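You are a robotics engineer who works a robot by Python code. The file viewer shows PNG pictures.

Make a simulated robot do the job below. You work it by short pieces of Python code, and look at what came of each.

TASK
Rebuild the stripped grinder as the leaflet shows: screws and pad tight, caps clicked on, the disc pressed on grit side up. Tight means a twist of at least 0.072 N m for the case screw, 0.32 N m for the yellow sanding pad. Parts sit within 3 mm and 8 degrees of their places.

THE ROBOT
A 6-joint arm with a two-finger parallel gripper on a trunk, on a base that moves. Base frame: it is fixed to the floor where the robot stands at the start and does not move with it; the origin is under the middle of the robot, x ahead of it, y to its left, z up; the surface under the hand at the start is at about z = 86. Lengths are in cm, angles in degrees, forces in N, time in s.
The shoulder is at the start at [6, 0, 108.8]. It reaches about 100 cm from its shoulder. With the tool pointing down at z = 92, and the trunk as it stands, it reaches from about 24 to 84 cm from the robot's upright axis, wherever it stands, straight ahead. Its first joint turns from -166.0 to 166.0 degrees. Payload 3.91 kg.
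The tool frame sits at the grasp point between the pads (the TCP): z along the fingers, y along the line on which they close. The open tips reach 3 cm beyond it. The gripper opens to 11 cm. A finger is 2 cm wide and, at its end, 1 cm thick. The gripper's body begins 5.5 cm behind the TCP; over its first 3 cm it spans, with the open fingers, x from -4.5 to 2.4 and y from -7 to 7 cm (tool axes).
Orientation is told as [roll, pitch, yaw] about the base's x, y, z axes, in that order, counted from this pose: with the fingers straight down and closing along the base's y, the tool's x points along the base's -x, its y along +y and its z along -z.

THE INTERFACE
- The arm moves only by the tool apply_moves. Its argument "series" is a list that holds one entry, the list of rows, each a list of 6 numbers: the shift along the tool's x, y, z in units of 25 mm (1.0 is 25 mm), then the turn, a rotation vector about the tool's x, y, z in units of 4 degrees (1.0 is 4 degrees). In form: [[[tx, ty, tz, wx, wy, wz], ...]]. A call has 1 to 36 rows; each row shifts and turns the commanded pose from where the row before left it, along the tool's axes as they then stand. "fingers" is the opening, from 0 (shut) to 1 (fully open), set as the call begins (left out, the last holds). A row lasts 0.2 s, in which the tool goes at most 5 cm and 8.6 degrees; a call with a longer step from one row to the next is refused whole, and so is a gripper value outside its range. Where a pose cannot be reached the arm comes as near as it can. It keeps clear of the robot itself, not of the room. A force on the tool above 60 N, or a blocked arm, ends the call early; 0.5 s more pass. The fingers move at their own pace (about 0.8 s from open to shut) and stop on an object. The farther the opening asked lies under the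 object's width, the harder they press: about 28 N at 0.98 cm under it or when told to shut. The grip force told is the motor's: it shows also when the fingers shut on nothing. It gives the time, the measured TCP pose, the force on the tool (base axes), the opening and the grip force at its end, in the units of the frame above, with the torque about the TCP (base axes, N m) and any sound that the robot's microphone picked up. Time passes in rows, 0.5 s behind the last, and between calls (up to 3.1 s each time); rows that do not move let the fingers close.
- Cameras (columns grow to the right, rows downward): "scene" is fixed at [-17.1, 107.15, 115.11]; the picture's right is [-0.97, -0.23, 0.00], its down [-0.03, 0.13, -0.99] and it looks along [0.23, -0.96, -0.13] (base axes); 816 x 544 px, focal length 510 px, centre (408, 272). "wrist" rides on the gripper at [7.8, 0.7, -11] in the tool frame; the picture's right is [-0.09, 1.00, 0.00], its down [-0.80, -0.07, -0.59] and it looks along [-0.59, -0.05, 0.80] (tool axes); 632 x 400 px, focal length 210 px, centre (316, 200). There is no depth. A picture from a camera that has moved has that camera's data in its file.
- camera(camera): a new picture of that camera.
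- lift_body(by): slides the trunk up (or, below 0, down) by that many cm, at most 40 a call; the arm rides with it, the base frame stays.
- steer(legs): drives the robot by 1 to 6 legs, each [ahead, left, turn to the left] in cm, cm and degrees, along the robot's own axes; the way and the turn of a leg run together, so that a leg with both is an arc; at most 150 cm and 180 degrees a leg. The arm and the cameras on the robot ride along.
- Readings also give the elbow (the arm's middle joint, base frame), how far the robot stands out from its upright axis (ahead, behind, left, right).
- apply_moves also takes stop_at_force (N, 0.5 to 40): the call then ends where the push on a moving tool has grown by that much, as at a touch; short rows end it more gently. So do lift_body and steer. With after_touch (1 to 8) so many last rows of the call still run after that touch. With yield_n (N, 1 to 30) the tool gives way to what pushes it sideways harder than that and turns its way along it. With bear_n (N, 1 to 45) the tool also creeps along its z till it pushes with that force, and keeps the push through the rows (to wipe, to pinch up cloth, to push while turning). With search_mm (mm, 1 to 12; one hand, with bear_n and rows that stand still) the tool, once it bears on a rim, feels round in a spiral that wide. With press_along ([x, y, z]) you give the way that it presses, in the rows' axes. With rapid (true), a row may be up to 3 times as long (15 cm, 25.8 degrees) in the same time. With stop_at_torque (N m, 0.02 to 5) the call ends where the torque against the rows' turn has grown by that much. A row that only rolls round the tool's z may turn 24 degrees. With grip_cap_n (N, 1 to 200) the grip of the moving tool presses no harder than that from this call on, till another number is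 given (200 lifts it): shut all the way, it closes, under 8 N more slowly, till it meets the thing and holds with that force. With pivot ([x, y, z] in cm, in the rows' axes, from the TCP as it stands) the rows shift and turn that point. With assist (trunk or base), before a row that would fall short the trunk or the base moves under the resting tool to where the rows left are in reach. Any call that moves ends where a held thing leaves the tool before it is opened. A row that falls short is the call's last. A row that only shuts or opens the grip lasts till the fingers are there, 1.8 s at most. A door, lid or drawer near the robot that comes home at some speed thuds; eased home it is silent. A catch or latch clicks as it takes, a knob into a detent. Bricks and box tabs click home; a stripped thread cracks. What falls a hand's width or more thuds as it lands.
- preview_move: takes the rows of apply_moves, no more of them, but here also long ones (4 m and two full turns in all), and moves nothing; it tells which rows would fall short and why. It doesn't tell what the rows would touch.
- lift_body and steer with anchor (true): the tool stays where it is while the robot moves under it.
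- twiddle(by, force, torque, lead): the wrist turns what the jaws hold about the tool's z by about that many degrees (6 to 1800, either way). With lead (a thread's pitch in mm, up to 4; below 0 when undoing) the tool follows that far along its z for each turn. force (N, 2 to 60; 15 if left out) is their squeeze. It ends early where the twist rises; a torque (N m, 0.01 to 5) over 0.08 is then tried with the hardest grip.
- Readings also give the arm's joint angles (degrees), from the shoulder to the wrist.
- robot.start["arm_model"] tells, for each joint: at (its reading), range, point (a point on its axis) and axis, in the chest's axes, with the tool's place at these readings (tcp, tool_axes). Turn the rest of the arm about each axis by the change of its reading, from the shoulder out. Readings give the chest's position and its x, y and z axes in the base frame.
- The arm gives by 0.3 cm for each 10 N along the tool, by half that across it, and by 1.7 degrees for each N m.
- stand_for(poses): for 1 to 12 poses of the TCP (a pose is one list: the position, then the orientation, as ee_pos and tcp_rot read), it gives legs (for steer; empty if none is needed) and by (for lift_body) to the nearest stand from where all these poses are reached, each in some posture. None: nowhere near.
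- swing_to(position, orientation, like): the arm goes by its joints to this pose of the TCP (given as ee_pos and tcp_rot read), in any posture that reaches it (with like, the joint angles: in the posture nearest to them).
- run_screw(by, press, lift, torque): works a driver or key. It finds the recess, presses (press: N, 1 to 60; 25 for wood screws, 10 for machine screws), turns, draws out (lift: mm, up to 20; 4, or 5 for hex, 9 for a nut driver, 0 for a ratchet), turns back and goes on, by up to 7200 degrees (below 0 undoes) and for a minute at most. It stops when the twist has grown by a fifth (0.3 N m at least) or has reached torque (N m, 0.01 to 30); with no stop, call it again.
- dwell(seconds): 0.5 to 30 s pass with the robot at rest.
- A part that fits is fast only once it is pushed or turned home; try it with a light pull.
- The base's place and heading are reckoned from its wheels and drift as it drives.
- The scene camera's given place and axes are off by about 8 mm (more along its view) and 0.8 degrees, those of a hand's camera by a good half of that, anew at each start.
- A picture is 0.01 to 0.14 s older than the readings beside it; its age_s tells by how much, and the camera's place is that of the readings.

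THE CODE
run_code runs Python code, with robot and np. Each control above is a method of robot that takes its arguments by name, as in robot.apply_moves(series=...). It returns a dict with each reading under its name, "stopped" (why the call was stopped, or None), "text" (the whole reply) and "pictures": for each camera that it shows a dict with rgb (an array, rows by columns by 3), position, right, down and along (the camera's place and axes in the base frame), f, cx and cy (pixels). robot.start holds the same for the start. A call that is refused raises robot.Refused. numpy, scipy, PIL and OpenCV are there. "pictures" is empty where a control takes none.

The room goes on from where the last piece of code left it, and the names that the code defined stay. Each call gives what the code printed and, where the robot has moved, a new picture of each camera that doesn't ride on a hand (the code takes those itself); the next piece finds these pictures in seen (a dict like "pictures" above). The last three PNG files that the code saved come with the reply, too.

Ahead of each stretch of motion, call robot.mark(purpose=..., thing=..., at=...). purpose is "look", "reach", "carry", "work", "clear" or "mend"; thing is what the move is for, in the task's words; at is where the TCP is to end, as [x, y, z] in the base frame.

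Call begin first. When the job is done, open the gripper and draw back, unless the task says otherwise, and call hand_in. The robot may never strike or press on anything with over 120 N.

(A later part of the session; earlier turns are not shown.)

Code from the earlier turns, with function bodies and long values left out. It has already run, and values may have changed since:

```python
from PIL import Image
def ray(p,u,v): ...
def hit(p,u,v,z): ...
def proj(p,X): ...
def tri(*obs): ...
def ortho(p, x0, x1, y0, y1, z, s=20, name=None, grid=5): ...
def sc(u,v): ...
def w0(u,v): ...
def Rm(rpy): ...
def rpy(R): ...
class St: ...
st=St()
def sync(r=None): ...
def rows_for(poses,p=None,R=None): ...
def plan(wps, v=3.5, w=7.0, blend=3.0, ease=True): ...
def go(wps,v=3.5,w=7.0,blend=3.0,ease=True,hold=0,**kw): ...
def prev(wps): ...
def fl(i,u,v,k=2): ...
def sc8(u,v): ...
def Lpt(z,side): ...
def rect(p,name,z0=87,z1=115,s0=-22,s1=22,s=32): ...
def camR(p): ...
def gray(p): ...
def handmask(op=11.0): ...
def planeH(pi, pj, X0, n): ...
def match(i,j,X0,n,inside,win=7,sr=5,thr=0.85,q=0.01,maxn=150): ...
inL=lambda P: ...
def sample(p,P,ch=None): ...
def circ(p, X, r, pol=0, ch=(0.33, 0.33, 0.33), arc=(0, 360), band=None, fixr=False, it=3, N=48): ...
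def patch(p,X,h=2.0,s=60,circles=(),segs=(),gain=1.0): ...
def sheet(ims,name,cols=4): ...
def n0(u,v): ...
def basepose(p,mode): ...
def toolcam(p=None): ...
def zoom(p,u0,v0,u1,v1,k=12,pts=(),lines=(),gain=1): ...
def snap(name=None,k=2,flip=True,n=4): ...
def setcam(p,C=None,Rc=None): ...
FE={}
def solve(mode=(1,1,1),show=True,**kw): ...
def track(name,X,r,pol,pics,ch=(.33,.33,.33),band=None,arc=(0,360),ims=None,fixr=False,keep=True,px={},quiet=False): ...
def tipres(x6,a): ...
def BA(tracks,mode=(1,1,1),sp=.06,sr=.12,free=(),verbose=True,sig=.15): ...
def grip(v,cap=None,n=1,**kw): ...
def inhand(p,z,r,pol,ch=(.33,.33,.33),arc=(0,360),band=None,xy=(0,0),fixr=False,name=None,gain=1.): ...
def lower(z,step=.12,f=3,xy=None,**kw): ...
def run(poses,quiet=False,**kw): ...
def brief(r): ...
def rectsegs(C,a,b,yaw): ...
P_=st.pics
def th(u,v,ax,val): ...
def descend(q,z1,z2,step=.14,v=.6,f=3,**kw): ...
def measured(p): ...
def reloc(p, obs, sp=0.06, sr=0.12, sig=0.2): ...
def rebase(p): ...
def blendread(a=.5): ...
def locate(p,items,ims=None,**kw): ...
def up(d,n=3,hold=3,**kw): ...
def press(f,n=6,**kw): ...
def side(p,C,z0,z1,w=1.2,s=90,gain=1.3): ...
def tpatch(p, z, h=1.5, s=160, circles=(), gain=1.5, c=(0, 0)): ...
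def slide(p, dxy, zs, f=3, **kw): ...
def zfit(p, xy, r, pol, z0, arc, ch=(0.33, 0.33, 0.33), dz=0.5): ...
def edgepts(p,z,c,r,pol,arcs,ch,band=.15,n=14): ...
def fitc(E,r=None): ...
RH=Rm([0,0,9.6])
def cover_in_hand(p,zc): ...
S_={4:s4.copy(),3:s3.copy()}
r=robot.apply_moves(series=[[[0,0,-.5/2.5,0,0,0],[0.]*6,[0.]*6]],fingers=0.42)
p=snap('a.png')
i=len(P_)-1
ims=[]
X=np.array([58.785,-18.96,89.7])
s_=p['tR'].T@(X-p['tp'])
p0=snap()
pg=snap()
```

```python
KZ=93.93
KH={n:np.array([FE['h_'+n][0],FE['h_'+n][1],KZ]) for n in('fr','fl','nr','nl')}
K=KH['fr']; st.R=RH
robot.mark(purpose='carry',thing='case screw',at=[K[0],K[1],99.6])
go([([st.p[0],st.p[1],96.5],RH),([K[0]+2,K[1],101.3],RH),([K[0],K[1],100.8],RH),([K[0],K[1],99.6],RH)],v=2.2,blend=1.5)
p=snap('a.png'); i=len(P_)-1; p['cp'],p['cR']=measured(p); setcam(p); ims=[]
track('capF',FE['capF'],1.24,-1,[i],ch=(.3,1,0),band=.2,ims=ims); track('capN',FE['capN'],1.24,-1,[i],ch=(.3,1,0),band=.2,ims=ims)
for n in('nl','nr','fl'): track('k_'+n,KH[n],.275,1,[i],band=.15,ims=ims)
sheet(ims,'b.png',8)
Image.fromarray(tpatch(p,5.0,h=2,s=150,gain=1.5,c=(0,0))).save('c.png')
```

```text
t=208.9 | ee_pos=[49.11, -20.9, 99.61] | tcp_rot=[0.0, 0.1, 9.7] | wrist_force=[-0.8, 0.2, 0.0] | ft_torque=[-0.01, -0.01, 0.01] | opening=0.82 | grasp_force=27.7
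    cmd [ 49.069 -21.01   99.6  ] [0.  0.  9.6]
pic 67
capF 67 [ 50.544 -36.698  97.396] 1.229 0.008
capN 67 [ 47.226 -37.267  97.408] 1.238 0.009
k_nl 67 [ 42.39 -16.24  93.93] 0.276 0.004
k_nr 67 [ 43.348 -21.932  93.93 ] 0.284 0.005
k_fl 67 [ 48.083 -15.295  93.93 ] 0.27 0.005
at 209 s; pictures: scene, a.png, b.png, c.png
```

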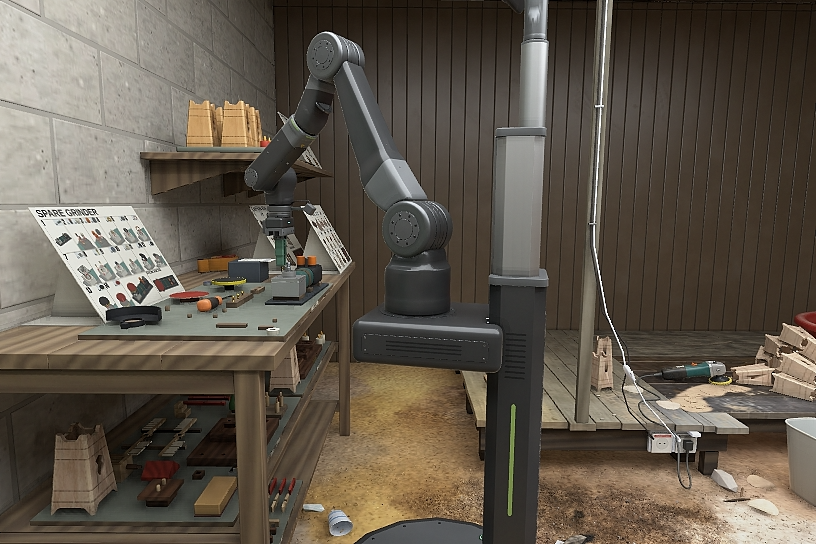

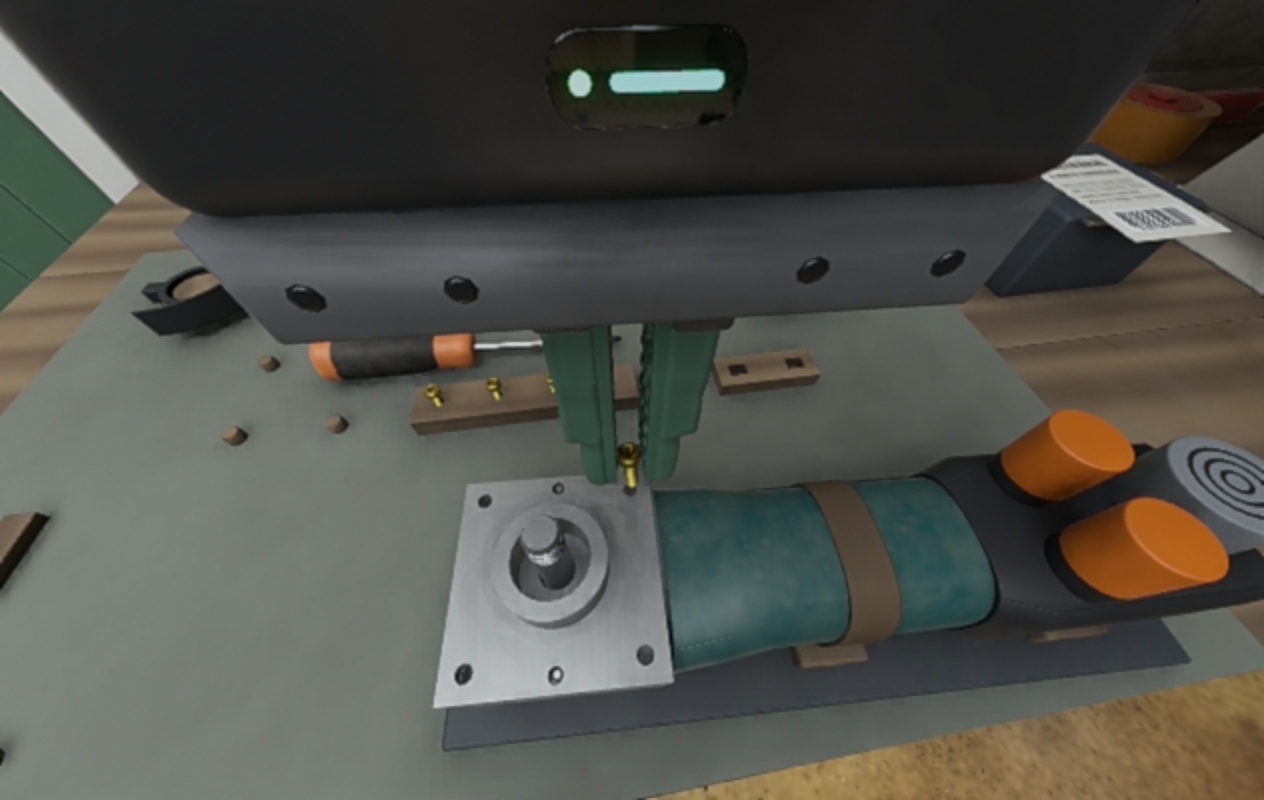

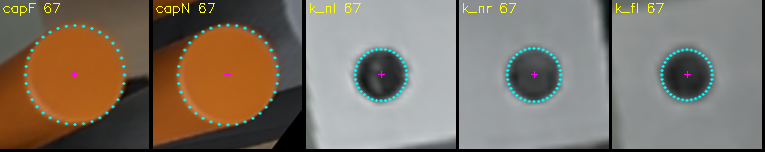

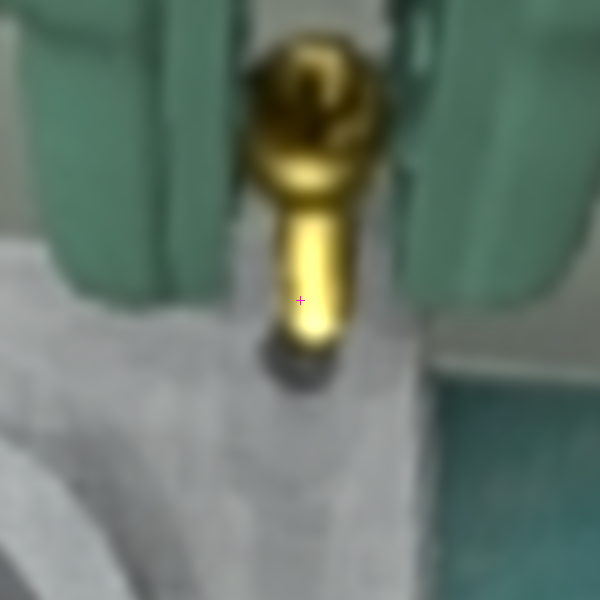

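```python
solve((.5,1,1),show=False); print([(n,FE['k_'+n]-KH[n]) for n in('nl','nr','fl')]); print(p['tp'],rpy(p['tR']))
print('hole in tool',p['tR'].T@(K-p['tp']))
C,rr,res=circ(p,K,.275,1,band=.12,arc=(110,270),fixr=True); print(C-K,p['tR'].T@(C-p['tp']))
def shank(p,zs=(3.9,4.3,4.7),x0=.05):
    tc=toolcam(p); tc['f32']=p['f32']
    for z in zs:
        ys=np.linspace(-.6,.6,121); c=sample(tc,np.c_[np.full(121,x0),ys,np.full(121,z)]); w=np.clip((c[:,0]+c[:,1])/2-c[:,2]*1.1,0,None)/(c.sum(1)+30); w=np.clip(w-.25*w.max(),0,None)
        print('  shank y at z',z,round((w*ys).sum()/w.sum(),3))
shank(p)
```

```text
mode (0.5, 1, 1) cost 104.2 med px 0.04 tips [-0.03   0.082 -0.024] [-0.1 -0.3  0.1 -0.1  0.2 -0.1 -0.3 -0.6  0.2 -0.1  0.1  0.2  0.1  0.1]
 dt [-0.582 -0.092  0.8  ] +- [0.025 0.018 0.046] dr [0.244 0.119 0.224] +- [0.047 0.067 0.047]
[('nl', array([-0.046,  0.013,  0.077])), ('nr', array([-0.055,  0.034,  0.027])), ('fl', array([-0.003,  0.053, -0.105]))]
[ 49.058 -20.945  99.614] [0.005 0.133 9.615]
hole in tool [-0.014 -0.067  5.684]
[-0.067  0.011  0.   ] [ 0.051 -0.045  5.684]
  shank y at z 3.9 -0.066
  shank y at z 4.3 -0.094
  shank y at z 4.7 -0.108
at 209 s; pictures: none, as the robot has not moved
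```

```python
def insert_screw(p,hole,tip,head,ztip=5.0,zend=96.95,f=3):
    rebase(p); R=st.R.copy(); p0=st.p.copy(); zt0=KZ+ztip; ps=[]
    zs=[p0[2]-.1,zt0+.3,zt0+.15]+list(np.arange(zt0,zend,-.13))+[zend,zend]
    for z in zs:
        a=np.clip((zt0-z-.15)/.75,0,1); d=np.array(hole)-(np.array(tip)*(1-a)+np.array(head)*a)
        q=p0+R@np.array([d[0],d[1],0]); q[2]=z; ps.append((q,R))
    return run(ps,stop_at_force=f)
robot.mark(purpose='carry',thing='case screw',at=[K[0],K[1],97.4])
r=insert_screw(p,(.02,-.05),(.10,-.115),(-.03,.015))
p=snap('a.png')
Image.fromarray(tpatch(p,3.5,h=2,s=150,gain=1.5,c=(0,0))).save('c.png')
```

```text
t=212.4 | ee_pos=[49.14, -21.0, 97.82] | tcp_rot=[0.0, 0.1, 9.7] | wrist_force=[-0.4, 0.6, 0.4] | ft_torque=[0.01, -0.02, -0.01] | opening=0.82 | grasp_force=28.1
    stopped in row 15: the force on the tool changed by as much as was asked; the commanded pose now lies on the row's line, as far along as the tool got
    cmd [ 49.019 -21.018  97.82 ] [0.005 0.133 9.615]
pic 68
at 212 s; pictures: scene, a.png, c.png
```

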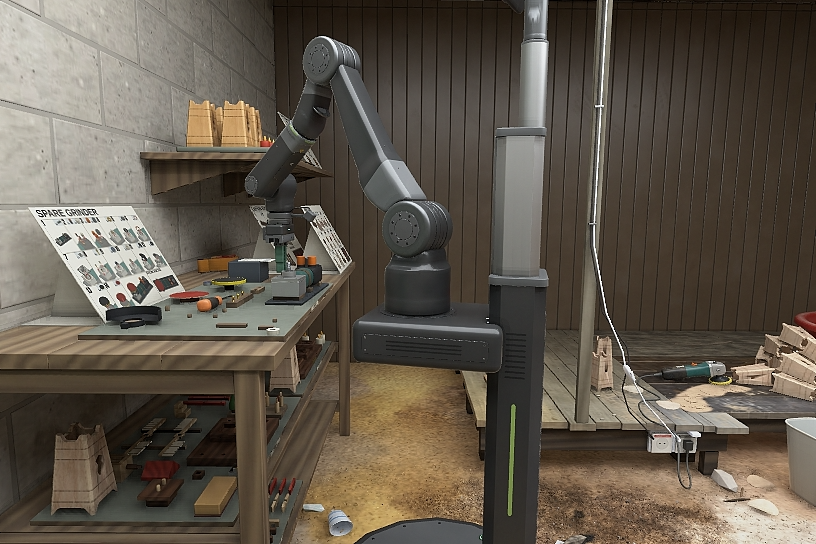

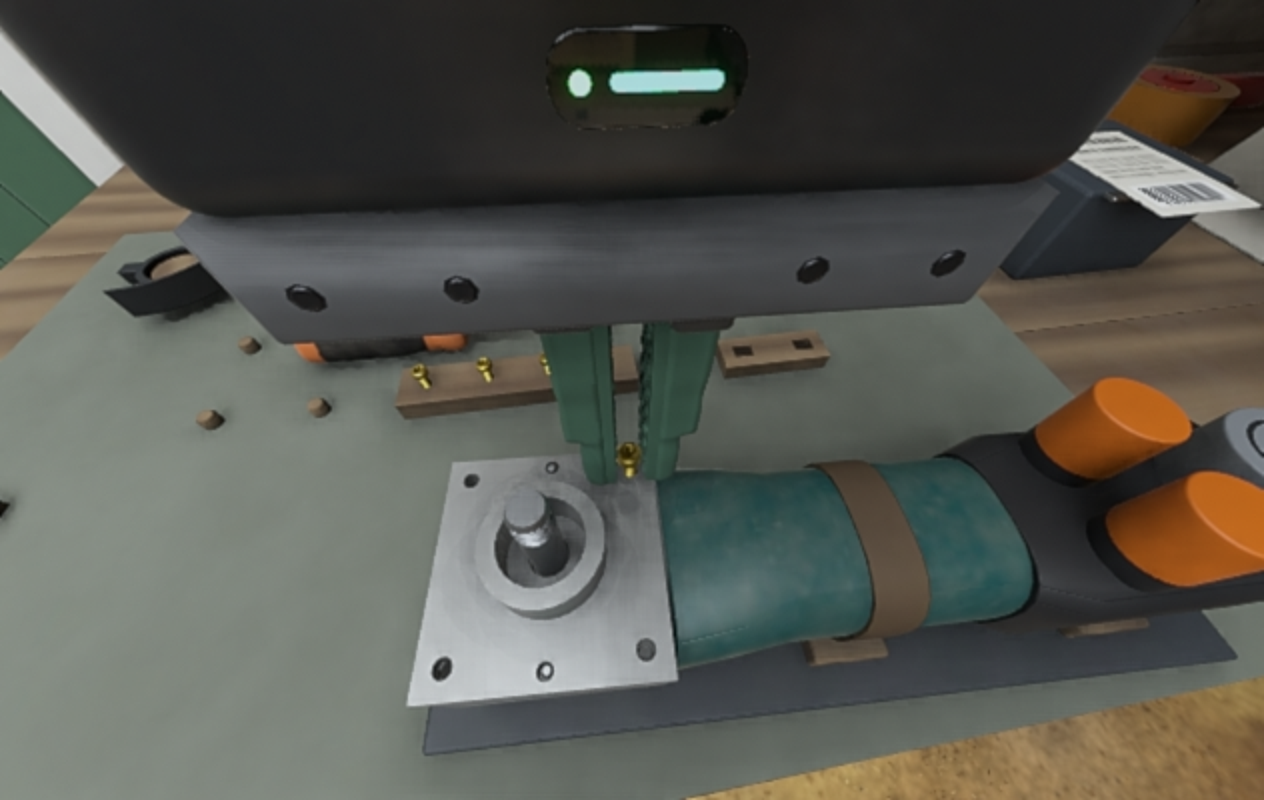

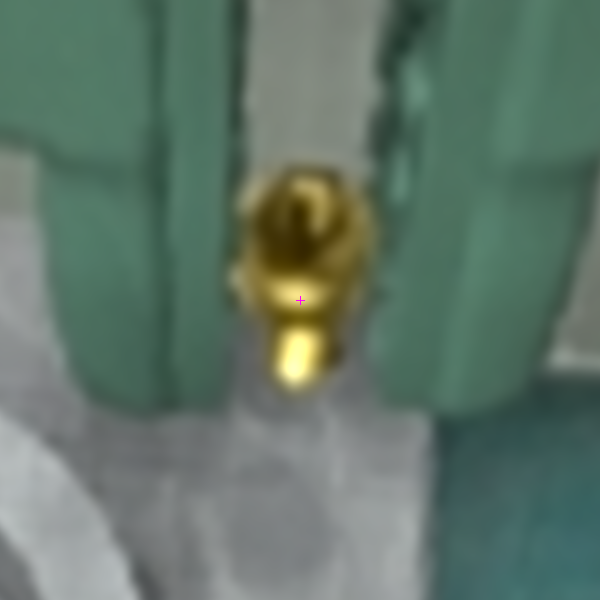

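```python
def kloc(p,names,caps=True):
    FE.update({'K'+n:KH[n]+[-.03,.03,0] for n in KH})
    it=[('K'+n,.277,1,dict(band=.15)) for n in names]
    for n in('capF','capN'):
        u,v=proj(p,FE[n])
        if caps and 35<u<597 and 35<v<230 and (FE[n]-p['position'])@p['along']>0 and not(150<u<500 and v>130): it.append((n,1.24,-1,dict(ch=(.3,1,0))))
    return locate(p,it)
kloc(p,('nl','nr','fl')); print('hole in tool',p['tR'].T@(K-p['tp']))
robot.mark(purpose='work',thing='case screw',at=[K[0],K[1],97.0])
r=robot.twiddle(by=360,force=15,torque=0.1,lead=0.8); st.last=r; print(r['text']); sync()
p=snap('a.png')
Image.fromarray(tpatch(p,3.5,h=2,s=150,gain=1.5,c=(0,0))).save('c.png')
```

```text
Knl [ 0.015 -0.024  0.   ] 0.28 0.005
  Knr [-0.04  -0.036  0.   ] 0.289 0.004
  Kfl [ 0.03  -0.085  0.   ] 0.271 0.006
  capF [ 0.034 -0.07   0.   ] 1.243 0.012
reloc [ 49.059 -20.978  97.818] [0.048 0.11  9.657] shift [-0.018  0.041 -0.005  0.037 -0.013  0.014] res [-0.5 -0.4 -0.3  1.9  1.7 -0.6 -0.2 -0.6]
hole in tool [-0.012 -0.037  3.888]
t: 233.3
ee_pos: [49.25, -21.05, 97.5]
tcp_rot: [-0.1, -0.2, -170.6]
wrist_force: [-0.7, 0.6, 0.4]
mean force: [-0.32, 0.38, -0.06]
ft_torque: [-0.02, -0.04, 0.0]
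opening: 1.61
grasp_force: 0.0
joint angles: [18.3, 39.2, 0.0, 91.2, 0.0, 49.7, 152.3]
elbow: [27.93, -7.41, 145.34]
trunk travel left (down, up): [-50.3, 3.7]
robot x, y, heading: [-0.02, -0.1, -0.0]
stands out: [59.3, 28.0, 28.0, 28.0]
chest position: [0.19, -0.14, 108.73]
chest axes: [[1.0, 0.0, -0.0011], [0.0, 1.0, 0.0006], [0.0011, -0.0006, 1.0]]
fingers rolled: 360.0
strokes: 3
pic 69
at 233 s; pictures: scene, a.png, c.png
```

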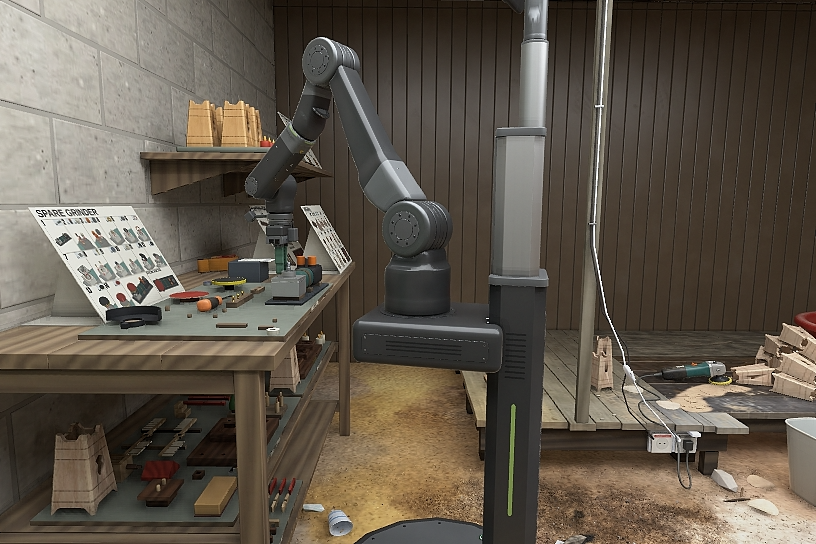

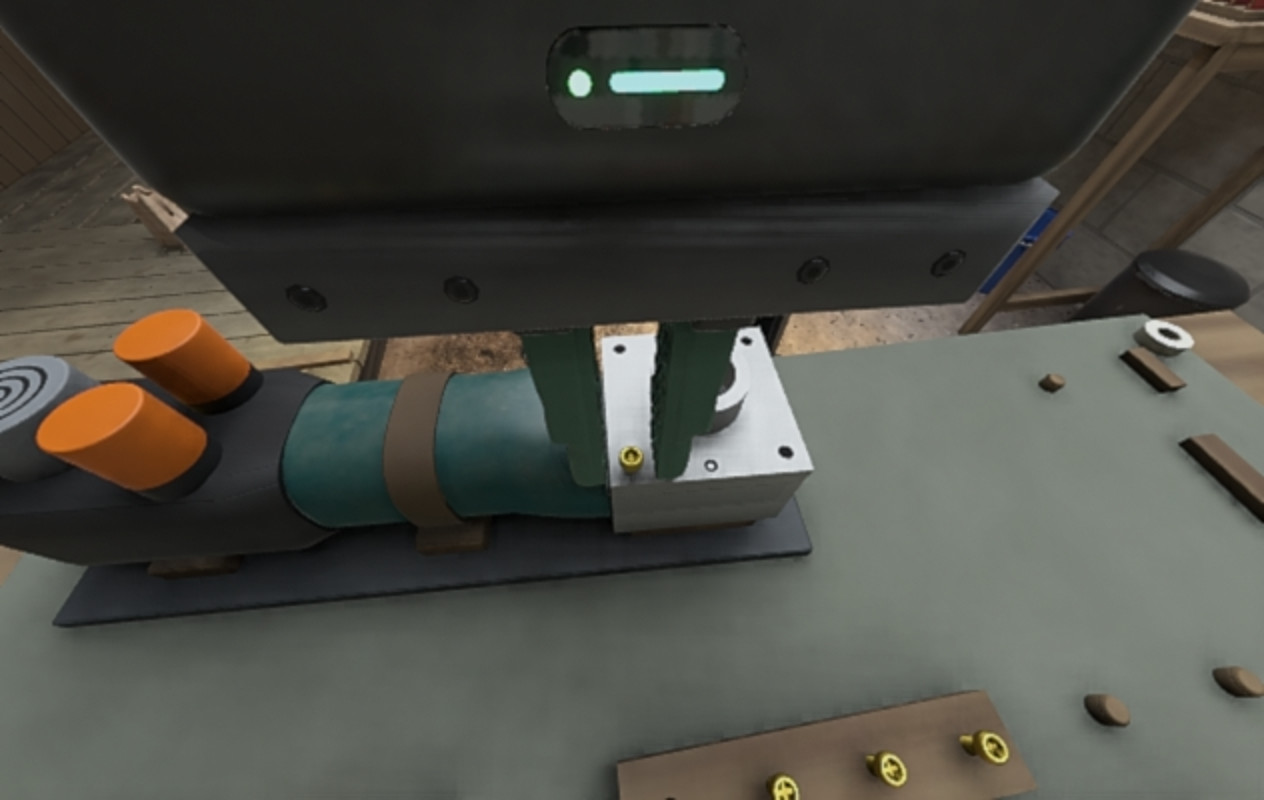

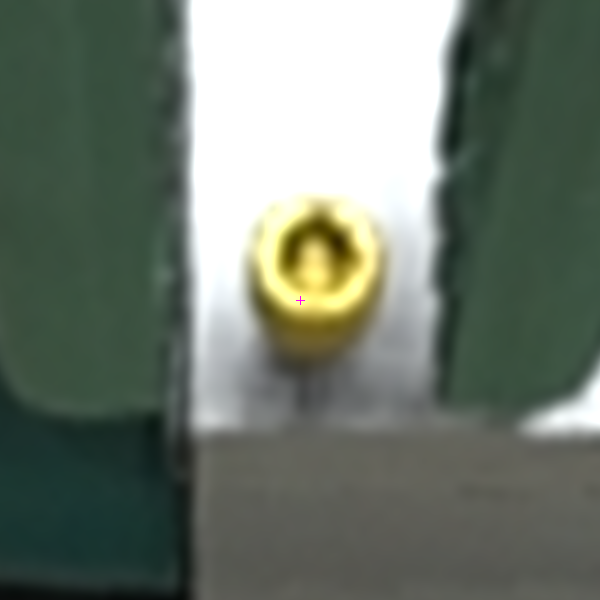

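```python
i=len(P_)-1; p['cp'],p['cR']=measured(p); setcam(p); ims=[]
track('capF',FE['capF'],1.24,-1,[i],ch=(.3,1,0),band=.25,ims=ims); track('capN',FE['capN'],1.24,-1,[i],ch=(.3,1,0),band=.25,ims=ims)
for n in('nl','nr','fl'): track('k_'+n,KH[n],.275,1,[i],band=.2,ims=ims); track('k_'+n,KH[n],.275,1,[68],band=.2,quiet=True)
P_[68]['cp'],P_[68]['cR']=measured(P_[68]); track('capF',FE['capF'],1.24,-1,[68],ch=(.3,1,0),band=.2)
solve((.5,1,1),show=False); print([(n,FE['k_'+n]-KH[n]) for n in('nl','nr','fl')]); print(p['tp'],rpy(p['tR']),p['tR'].T@(K-p['tp']))
sheet(ims,'b.png',8)
sheet([side(p,K,92.5,96,w=1,s=170,gain=1.2),side(P_[68],K,92.5,96,w=1,s=170,gain=1.4)],'a.png')
```

```text
capF 69 [ 50.546 -36.806  97.396] 1.249 0.009
capN 69 [ 47.196 -37.326  97.41 ] 1.238 0.012
k_nl 69 [ 42.466 -16.204  93.93 ] 0.241 0.011
k_nr 69 [ 43.417 -21.911  93.93 ] 0.248 0.007
k_fl 69 [ 48.177 -15.242  93.93 ] 0.262 0.008
capF 68 [ 50.554 -36.797  97.396] 1.24 0.011
mode (0.5, 1, 1) cost 116.3 med px 0.043 tips [-0.029  0.081 -0.024] [-0.1 -0.3  0.  -0.1  0.2 -0.1 -0.3 -0.6  0.1 -0.1  0.1  0.2  0.   0.1]
 dt [-0.571 -0.087  0.809] +- [0.022 0.017 0.045] dr [0.252 0.065 0.221] +- [0.042 0.06  0.045]
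[('nl', array([-0.015,  0.047, -0.061])), ('nr', array([-0.035,  0.025, -0.065])), ('fl', array([ 0.013,  0.031, -0.081]))]
[ 49.114 -21.09   97.504] [  -0.119   -0.263 -170.532] [-0.015 -0.078  3.574]
at 233 s; pictures: b.png, a.png
```

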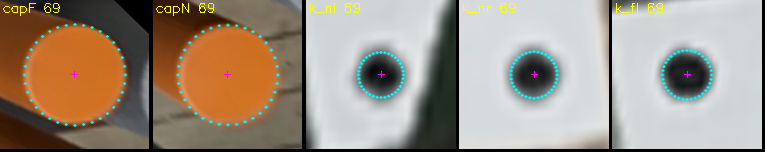

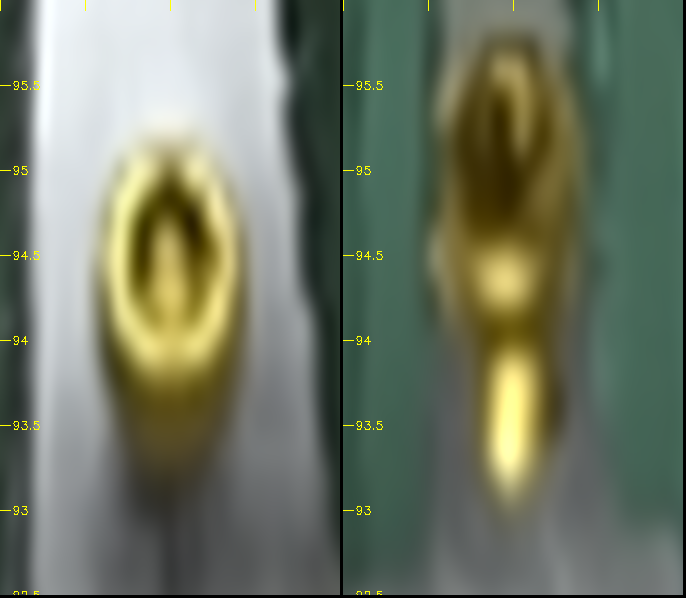

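```python
KZ=93.86
for n in KH: KH[n][2]=KZ
r=slide(p,(-.01,-.085),[97.35,97.2,97.2],f=3)
p0=snap()
r=robot.twiddle(by=1440,force=15,torque=0.1,lead=0.8); st.last=r; brief(r); sync()
p=snap('a.png')
sheet([tpatch(pp,3.0,h=1.6,s=150,gain=1.3) for pp in(p0,p)],'c.png')
```

```text
t=234.2 | ee_pos=[49.16, -21.05, 97.18] | tcp_rot=[-0.1, -0.3, -170.6] | wrist_force=[-0.2, -0.4, -0.6] | ft_torque=[-0.02, -0.01, 0.0] | opening=1.61 | grasp_force=0.1
    cmd [ 49.091 -21.007  97.2  ] [  -0.119   -0.263 -170.532]
pic 70
t=296.6 | ee_pos=[49.11, -21.09, 97.2] | tcp_rot=[0.3, 0.1, -171.7] | wrist_force=[-0.6, -0.7, -0.3] | ft_torque=[0.02, 0.0, -0.02] | opening=1.56 | grasp_force=0.1
    mean force: [0.23, -0.04, 0.0]
    fingers rolled: 1080.0
    strokes: 7
pic 71
at 297 s; pictures: scene, a.png, c.png
```

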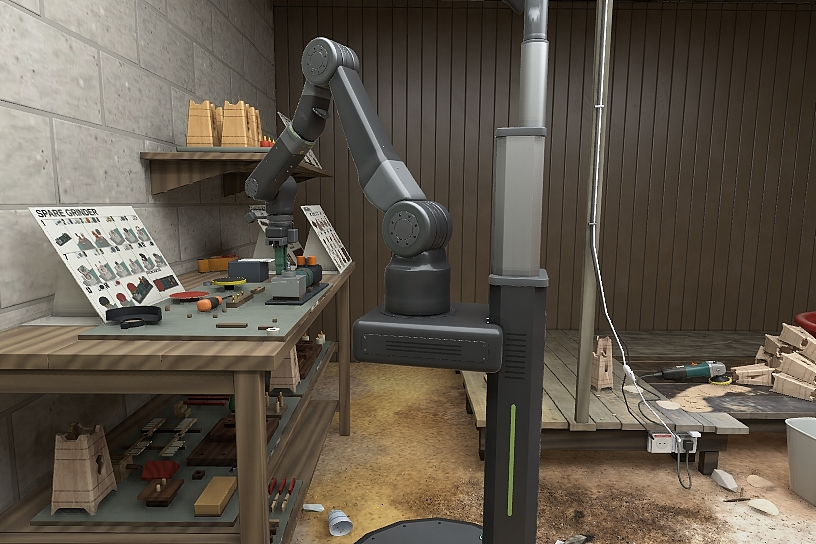

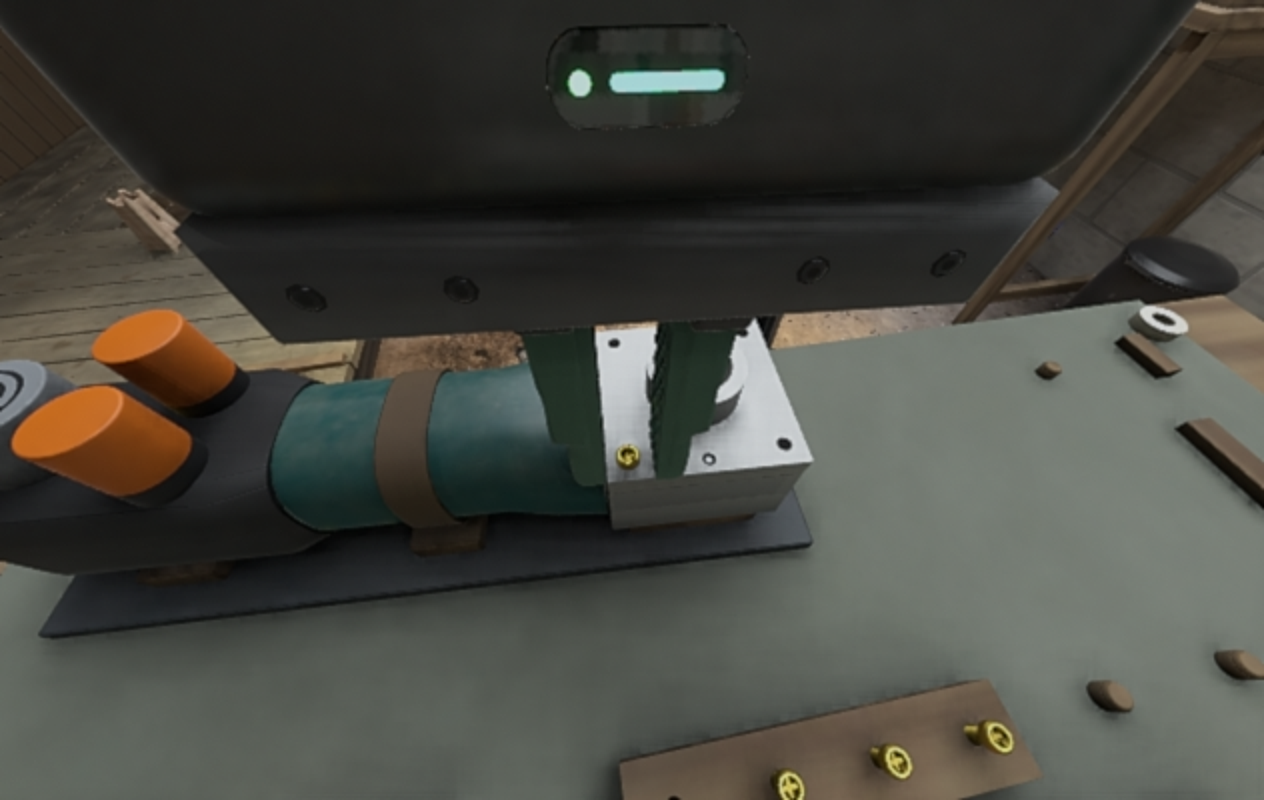

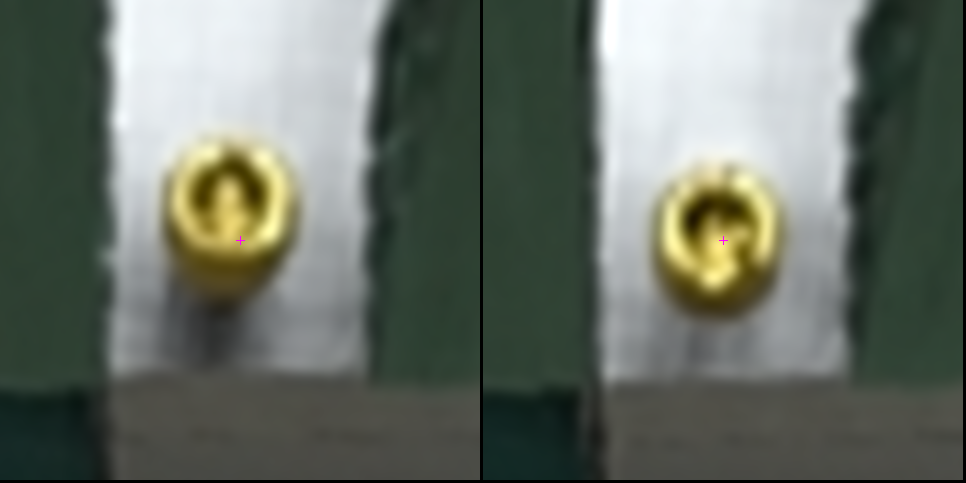

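```python
print(r.keys()); print(r['text'])
p['cp'],p['cR']=measured(p); setcam(p)
for j in(70,71):
    kloc(P_[j],('nr','fl')); print('hole in tool',P_[j]['tR'].T@(K-P_[j]['tp']))
sheet([side(P_[j],K,92.5,96,w=1,s=170,gain=1.2) for j in(69,70,71)],'a.png')
def headz(p,K,z0):
    # height of the head top from its bright ring, assuming it is on the hole's axis
    C,rr,res=circ(p,np.array([K[0],K[1],z0]),.27,1,band=.12,ch=(.5,.5,0))
    o=p['position']; d=(C-o); t=((K-o)[:2]@d[:2])/(d[:2]@d[:2]); X=o+t*d; print('head top',X,'r',round(rr,3)); return X[2]
headz(P_[69],K,94.5);headz(P_[70],K,94.5);headz(P_[71],K,94.25)
```

```text
dict_keys(['stopped', 'text', 't', 'ee_pos', 'tcp_rot', 'wrist_force', 'mean force', 'ft_torque', 'opening', 'grasp_force', 'joint angles', 'elbow', 'trunk travel left (down, up)', 'robot x, y, heading', 'stands out', 'chest position', 'chest axes', 'fingers rolled', 'strokes', 'pictures'])
t: 296.6
ee_pos: [49.11, -21.09, 97.2]
tcp_rot: [0.3, 0.1, -171.7]
wrist_force: [-0.6, -0.7, -0.3]
mean force: [0.23, -0.04, 0.0]
ft_torque: [0.02, 0.0, -0.02]
opening: 1.56
grasp_force: 0.1
joint angles: [18.0, 39.4, 0.0, 91.8, -0.2, 48.6, 153.8]
elbow: [28.25, -6.83, 145.19]
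trunk travel left (down, up): [-50.3, 3.7]
robot x, y, heading: [-0.02, -0.1, -0.0]
stands out: [59.2, 28.0, 28.0, 28.0]
chest position: [0.19, -0.14, 108.73]
chest axes: [[1.0, 0.0, -0.0011], [0.0, 1.0, 0.0006], [0.0011, -0.0006, 1.0]]
fingers rolled: 1080.0
strokes: 7
  Knr [-0.068 -0.134  0.   ] 0.254 0.006
  Kfl [-0.017 -0.114  0.   ] 0.266 0.006
  capF [-0.076 -0.182  0.   ] 1.247 0.008
reloc [ 49.129 -20.937  97.159] [  -0.18    -0.239 -170.513] shift [ 0.027  0.12  -0.016  0.06  -0.003  0.047] res [-0.7 -0.4 -0.2  0.5  0.1 -0.4]
hole in tool [-0.058  0.073  3.299]
  Knr [-0.034 -0.036  0.   ] 0.254 0.009
  Kfl [ 0.007 -0.018  0.   ] 0.26 0.005
  capF [-0.04 -0.07  0.  ] 1.244 0.01
reloc [ 49.077 -20.955  97.172] [   0.207    0.103 -171.647] shift [ 0.005  0.023 -0.015  0.032 -0.     0.044] res [-0.4 -0.3  0.1  0.5  0.1 -0.3]
hole in tool [-0.022  0.042  3.312]
head top [ 49.069 -21.005  94.486] r 0.256
head top [ 49.07  -21.023  94.53 ] r 0.261
head top [ 49.068 -20.991  94.271] r 0.261
at 297 s; pictures: a.png
```

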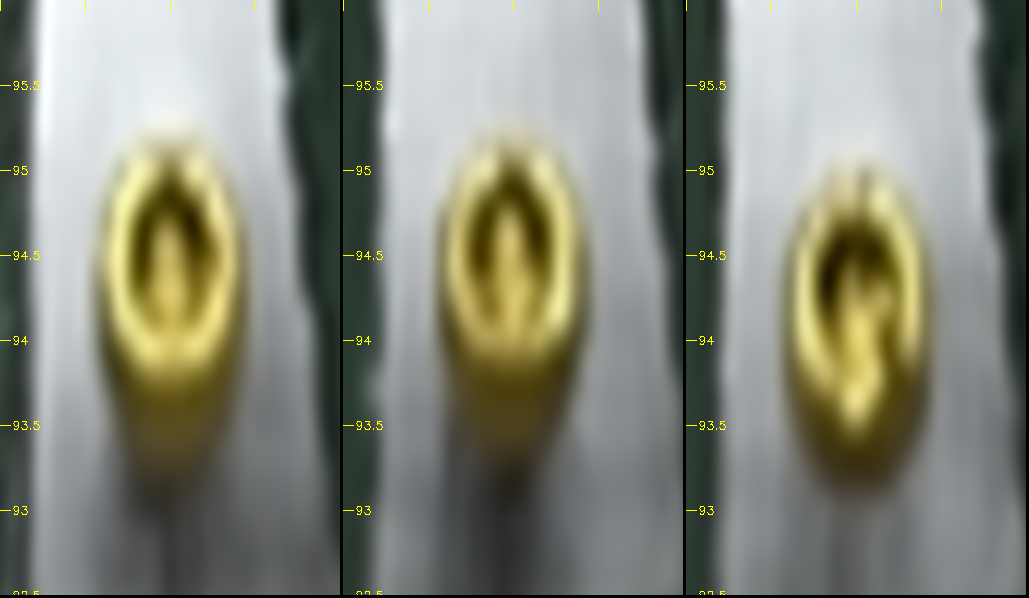

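```python
r=slide(p,(-.015,.03),[97.05,96.96,96.96],f=3)
r=robot.twiddle(by=540,force=15,torque=0.1,lead=0.8); st.last=r; brief(r); sync()
p=snap('a.png')
sheet([tpatch(pp,3.0,h=1.6,s=150,gain=1.3) for pp in(p,)],'c.png')
```

```text
t=297.4 | ee_pos=[49.09, -20.93, 96.99] | tcp_rot=[0.2, 0.1, -171.7] | wrist_force=[1.4, 0.1, -0.2] | ft_torque=[0.02, 0.01, 0.02] | opening=1.56 | grasp_force=0.0
    cmd [ 49.067 -20.987  96.96 ] [   0.207    0.103 -171.647]
t=328.2 | ee_pos=[49.11, -20.98, 97.03] | tcp_rot=[0.1, -0.3, -32.8] | wrist_force=[0.0, -0.3, 0.5] | ft_torque=[0.0, 0.01, -0.01] | opening=1.55 | grasp_force=0.0
    mean force: [0.12, -0.06, 0.02]
    fingers rolled: 209.0
    strokes: 4
    stopped: it turns too hard, or the strokes slip, at about 0.08 N m
pic 72
at 328 s; pictures: scene, a.png, c.png
```

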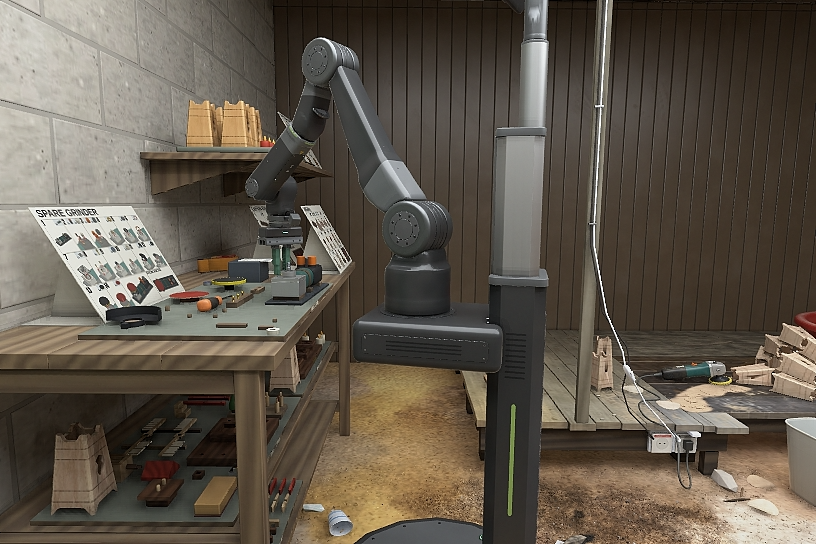

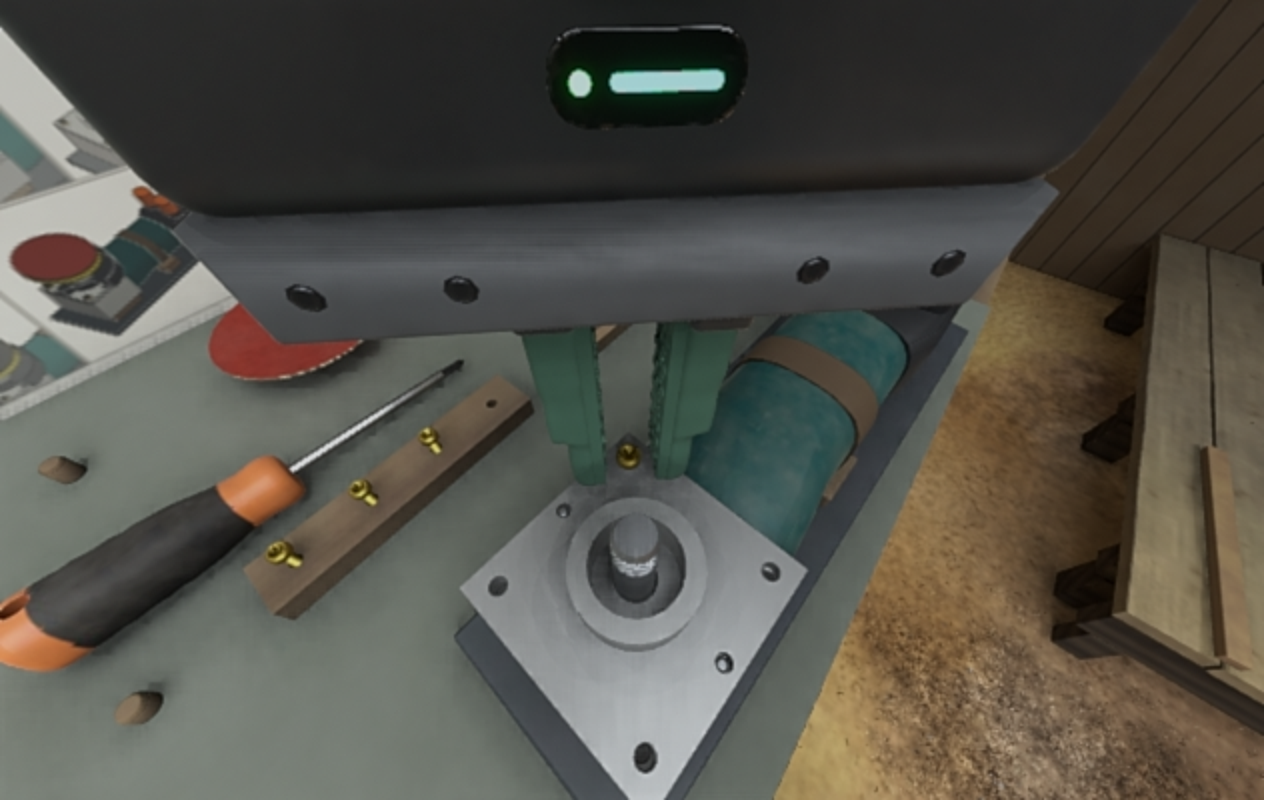

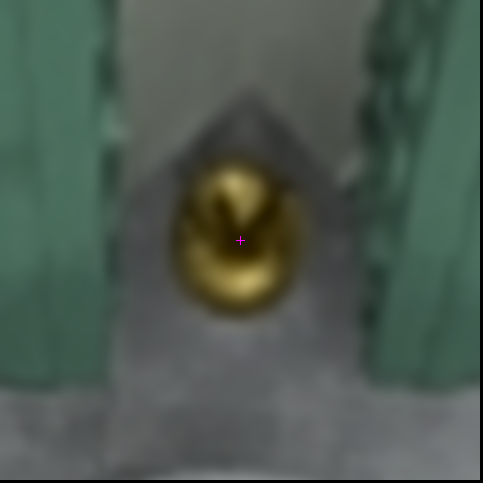

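```python
p['cp'],p['cR']=measured(p); setcam(p)
kloc(p,('nr','fl','nl'),caps=False); s_=p['tR'].T@(K-p['tp']); print('hole in tool',s_); headz(p,K,94.22)
r=slide(p,(0,0),[96.93,96.9,96.9],f=2.5)
r=grip(0,cap=200)
def roll(deg,step=24,hold=0,piv=None,dz=0,**kw):
    n=int(np.ceil(abs(deg)/step)); rows=[[0,0,dz/n/2.5,0,0,deg/n/4]]*n+[[0.]*6]*hold
    if piv is not None: kw['pivot']=list(piv)
    r=robot.apply_moves(series=[rows],**kw); st.last=r; brief(r); return r
r=roll(30,step=6,stop_at_torque=0.13)
tz=[robot.dwell(seconds=0.5)['ft_torque'][2] for k in range(6)]; print(tz,np.mean(tz))
```

```text
Knr [ 0.057 -0.114  0.   ] 0.282 0.004
  Kfl [ 0.038 -0.1    0.   ] 0.286 0.004
  Knl [ 0.036 -0.11   0.   ] 0.283 0.005
reloc [ 49.019 -20.943  97.042] [  0.114  -0.324 -32.861] shift [-0.044  0.097 -0.008  0.02   0.004 -0.047] res [-0.1 -0.5  0.1  0.1  0.3 -0.1]
hole in tool [-0.06  -0.036  3.183]
head top [ 49.087 -20.987  94.058] r 0.248
t=329.1 | ee_pos=[49.11, -21.0, 96.96] | tcp_rot=[0.1, -0.3, -32.8] | wrist_force=[0.0, -0.4, 1.6] | ft_torque=[-0.04, 0.05, -0.02] | opening=1.55 | grasp_force=0.0
    cmd [ 49.019 -20.943  96.9  ] [  0.114  -0.324 -32.861]
t=329.9 | ee_pos=[49.1, -21.0, 96.97] | tcp_rot=[0.2, -0.3, -32.8] | wrist_force=[-0.1, -1.3, 3.0] | ft_torque=[0.05, -0.08, 0.01] | opening=0.77 | grasp_force=28.5
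    mean force: [0.44, -0.42, 2.62]
t=332.0 | ee_pos=[49.12, -21.0, 96.96] | tcp_rot=[0.3, -0.1, -62.9] | wrist_force=[0.6, -0.2, 3.3] | ft_torque=[-0.04, -0.03, 0.07] | opening=0.77 | grasp_force=28.0
[0.0, 0.03, -0.02, -0.04, 0.01, 0.07] 0.008333333333333333
at 335 s; pictures: scene
```

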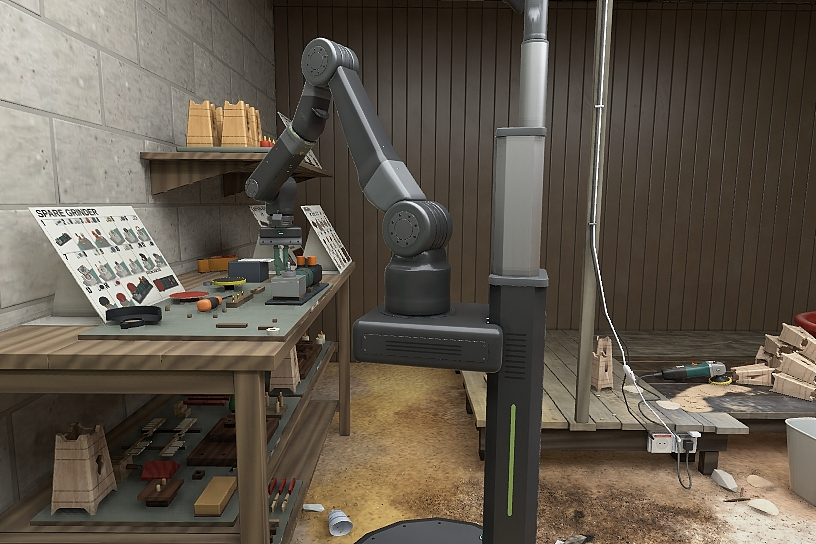

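```python
r=up(0.2,n=1,hold=2)
r=roll(24,step=6,stop_at_torque=0.085)
```

```text
t=335.7 | ee_pos=[49.12, -21.0, 96.96] | tcp_rot=[0.2, -0.1, -63.0] | wrist_force=[1.7, -1.5, -4.2] | ft_torque=[0.0, -0.05, 0.0] | opening=0.77 | grasp_force=28.0
    mean force: [1.25, -0.75, -3.0]
t=337.3 | ee_pos=[49.01, -20.97, 97.05] | tcp_rot=[0.5, -0.3, -86.8] | wrist_force=[1.5, -0.4, -3.5] | ft_torque=[-0.01, 0.02, -0.02] | opening=0.77 | grasp_force=27.4
at 337 s; pictures: scene
```

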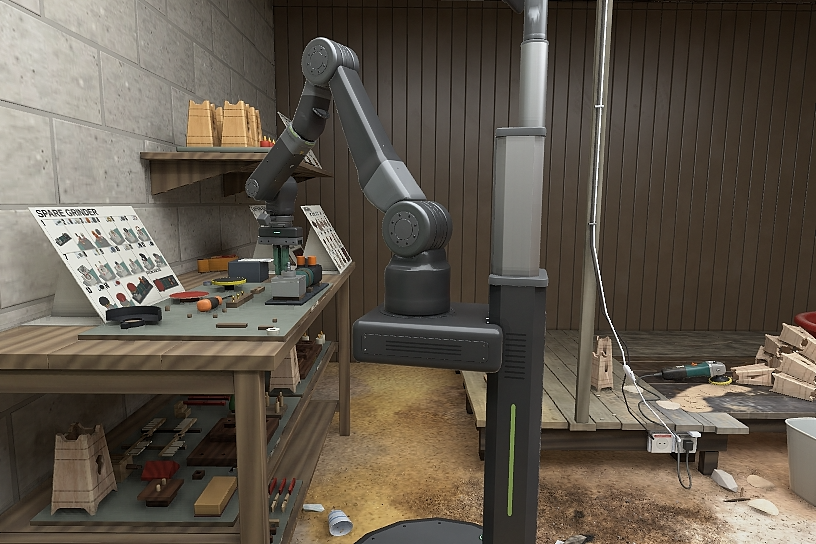

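```python
sync(); p=snap('a.png',n=10); p['cp'],p['cR']=measured(p); setcam(p)
kloc(p,('fl','nl'),caps=False); print('hole in tool',p['tR'].T@(K-p['tp']))
Kt=np.array([K[0],K[1],94.2])
sheet([patch(P_[j],Kt,h=.9,s=220,gain=g) for j,g in((71,1.1),(72,2),(73,2.5))]+[side(P_[j],K,92.5,95.5,w=1,s=130,gain=g) for j,g in((71,1.1),(72,2),(73,2.5))],'b.png',3)
```

```text
pic 73
  Kfl [-0.024 -0.08   0.   ] 0.285 0.005
  Knl [-0.037 -0.092  0.   ] 0.276 0.005
reloc [ 49.021 -20.926  97.035] [  0.481  -0.269 -86.851] shift [ 0.018  0.074 -0.019  0.008 -0.012 -0.03 ] res [ 0.  -0.1  0.1 -0.4]
hole in tool [-0.072  0.016  3.176]
at 337 s; pictures: a.png, b.png
```

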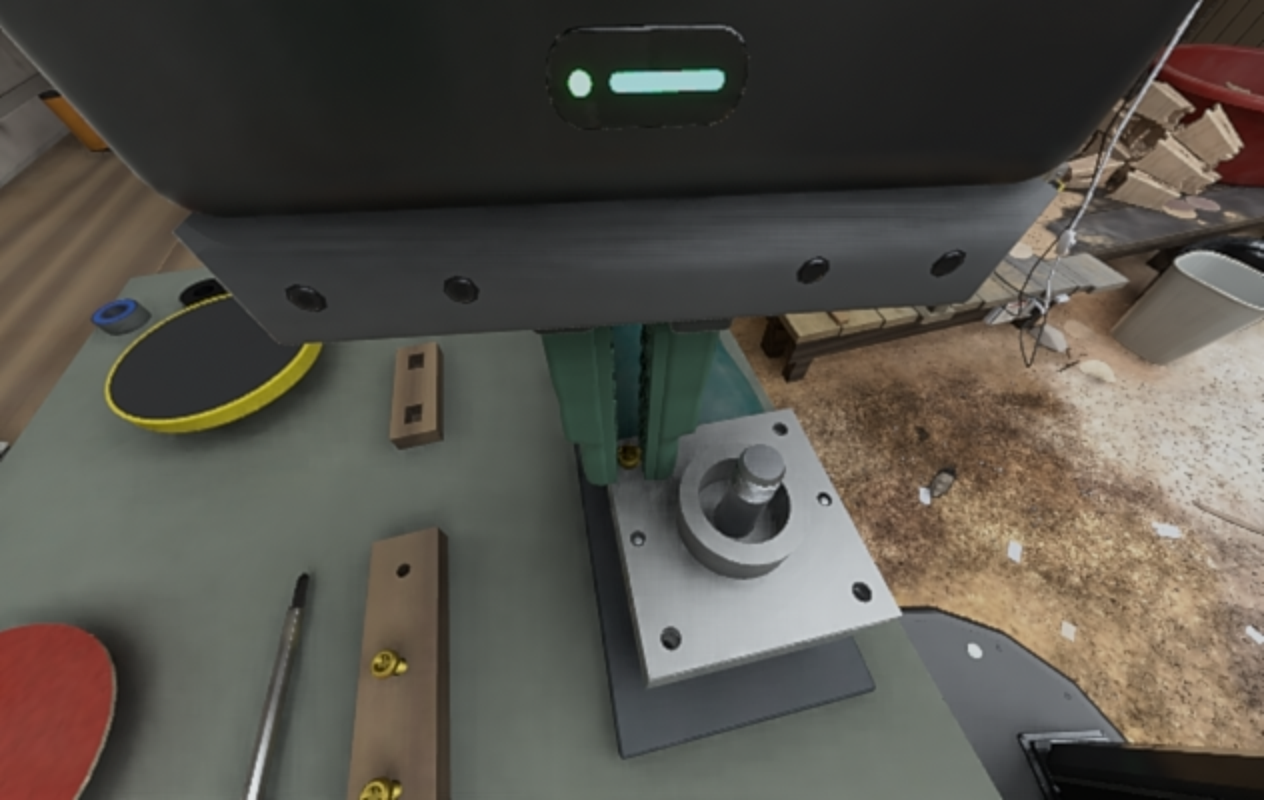

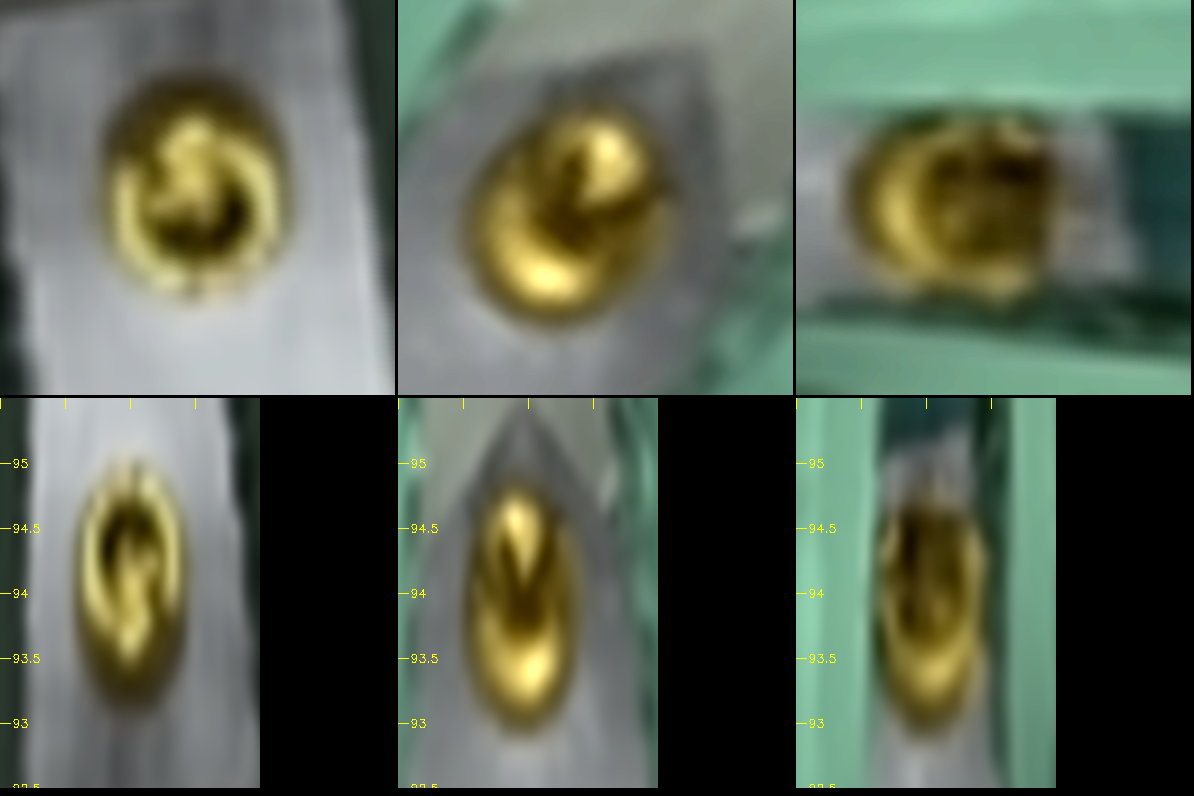

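```python
r=robot.apply_moves(series=[[[0,0,.08/2.5,0,0,1.5]]+[[0,0,0,0,0,3]]*3],stop_at_torque=0.075); st.last=r; brief(r)
```

```text
t=339.1 | ee_pos=[49.03, -20.95, 97.08] | tcp_rot=[0.4, 0.3, -124.9] | wrist_force=[0.7, -0.7, -1.0] | ft_torque=[-0.04, -0.05, 0.01] | opening=0.77 | grasp_force=28.2
    stopped in row 4: the torque grew by the amount asked; the commanded pose is now the measured one
at 339 s; pictures: scene
```

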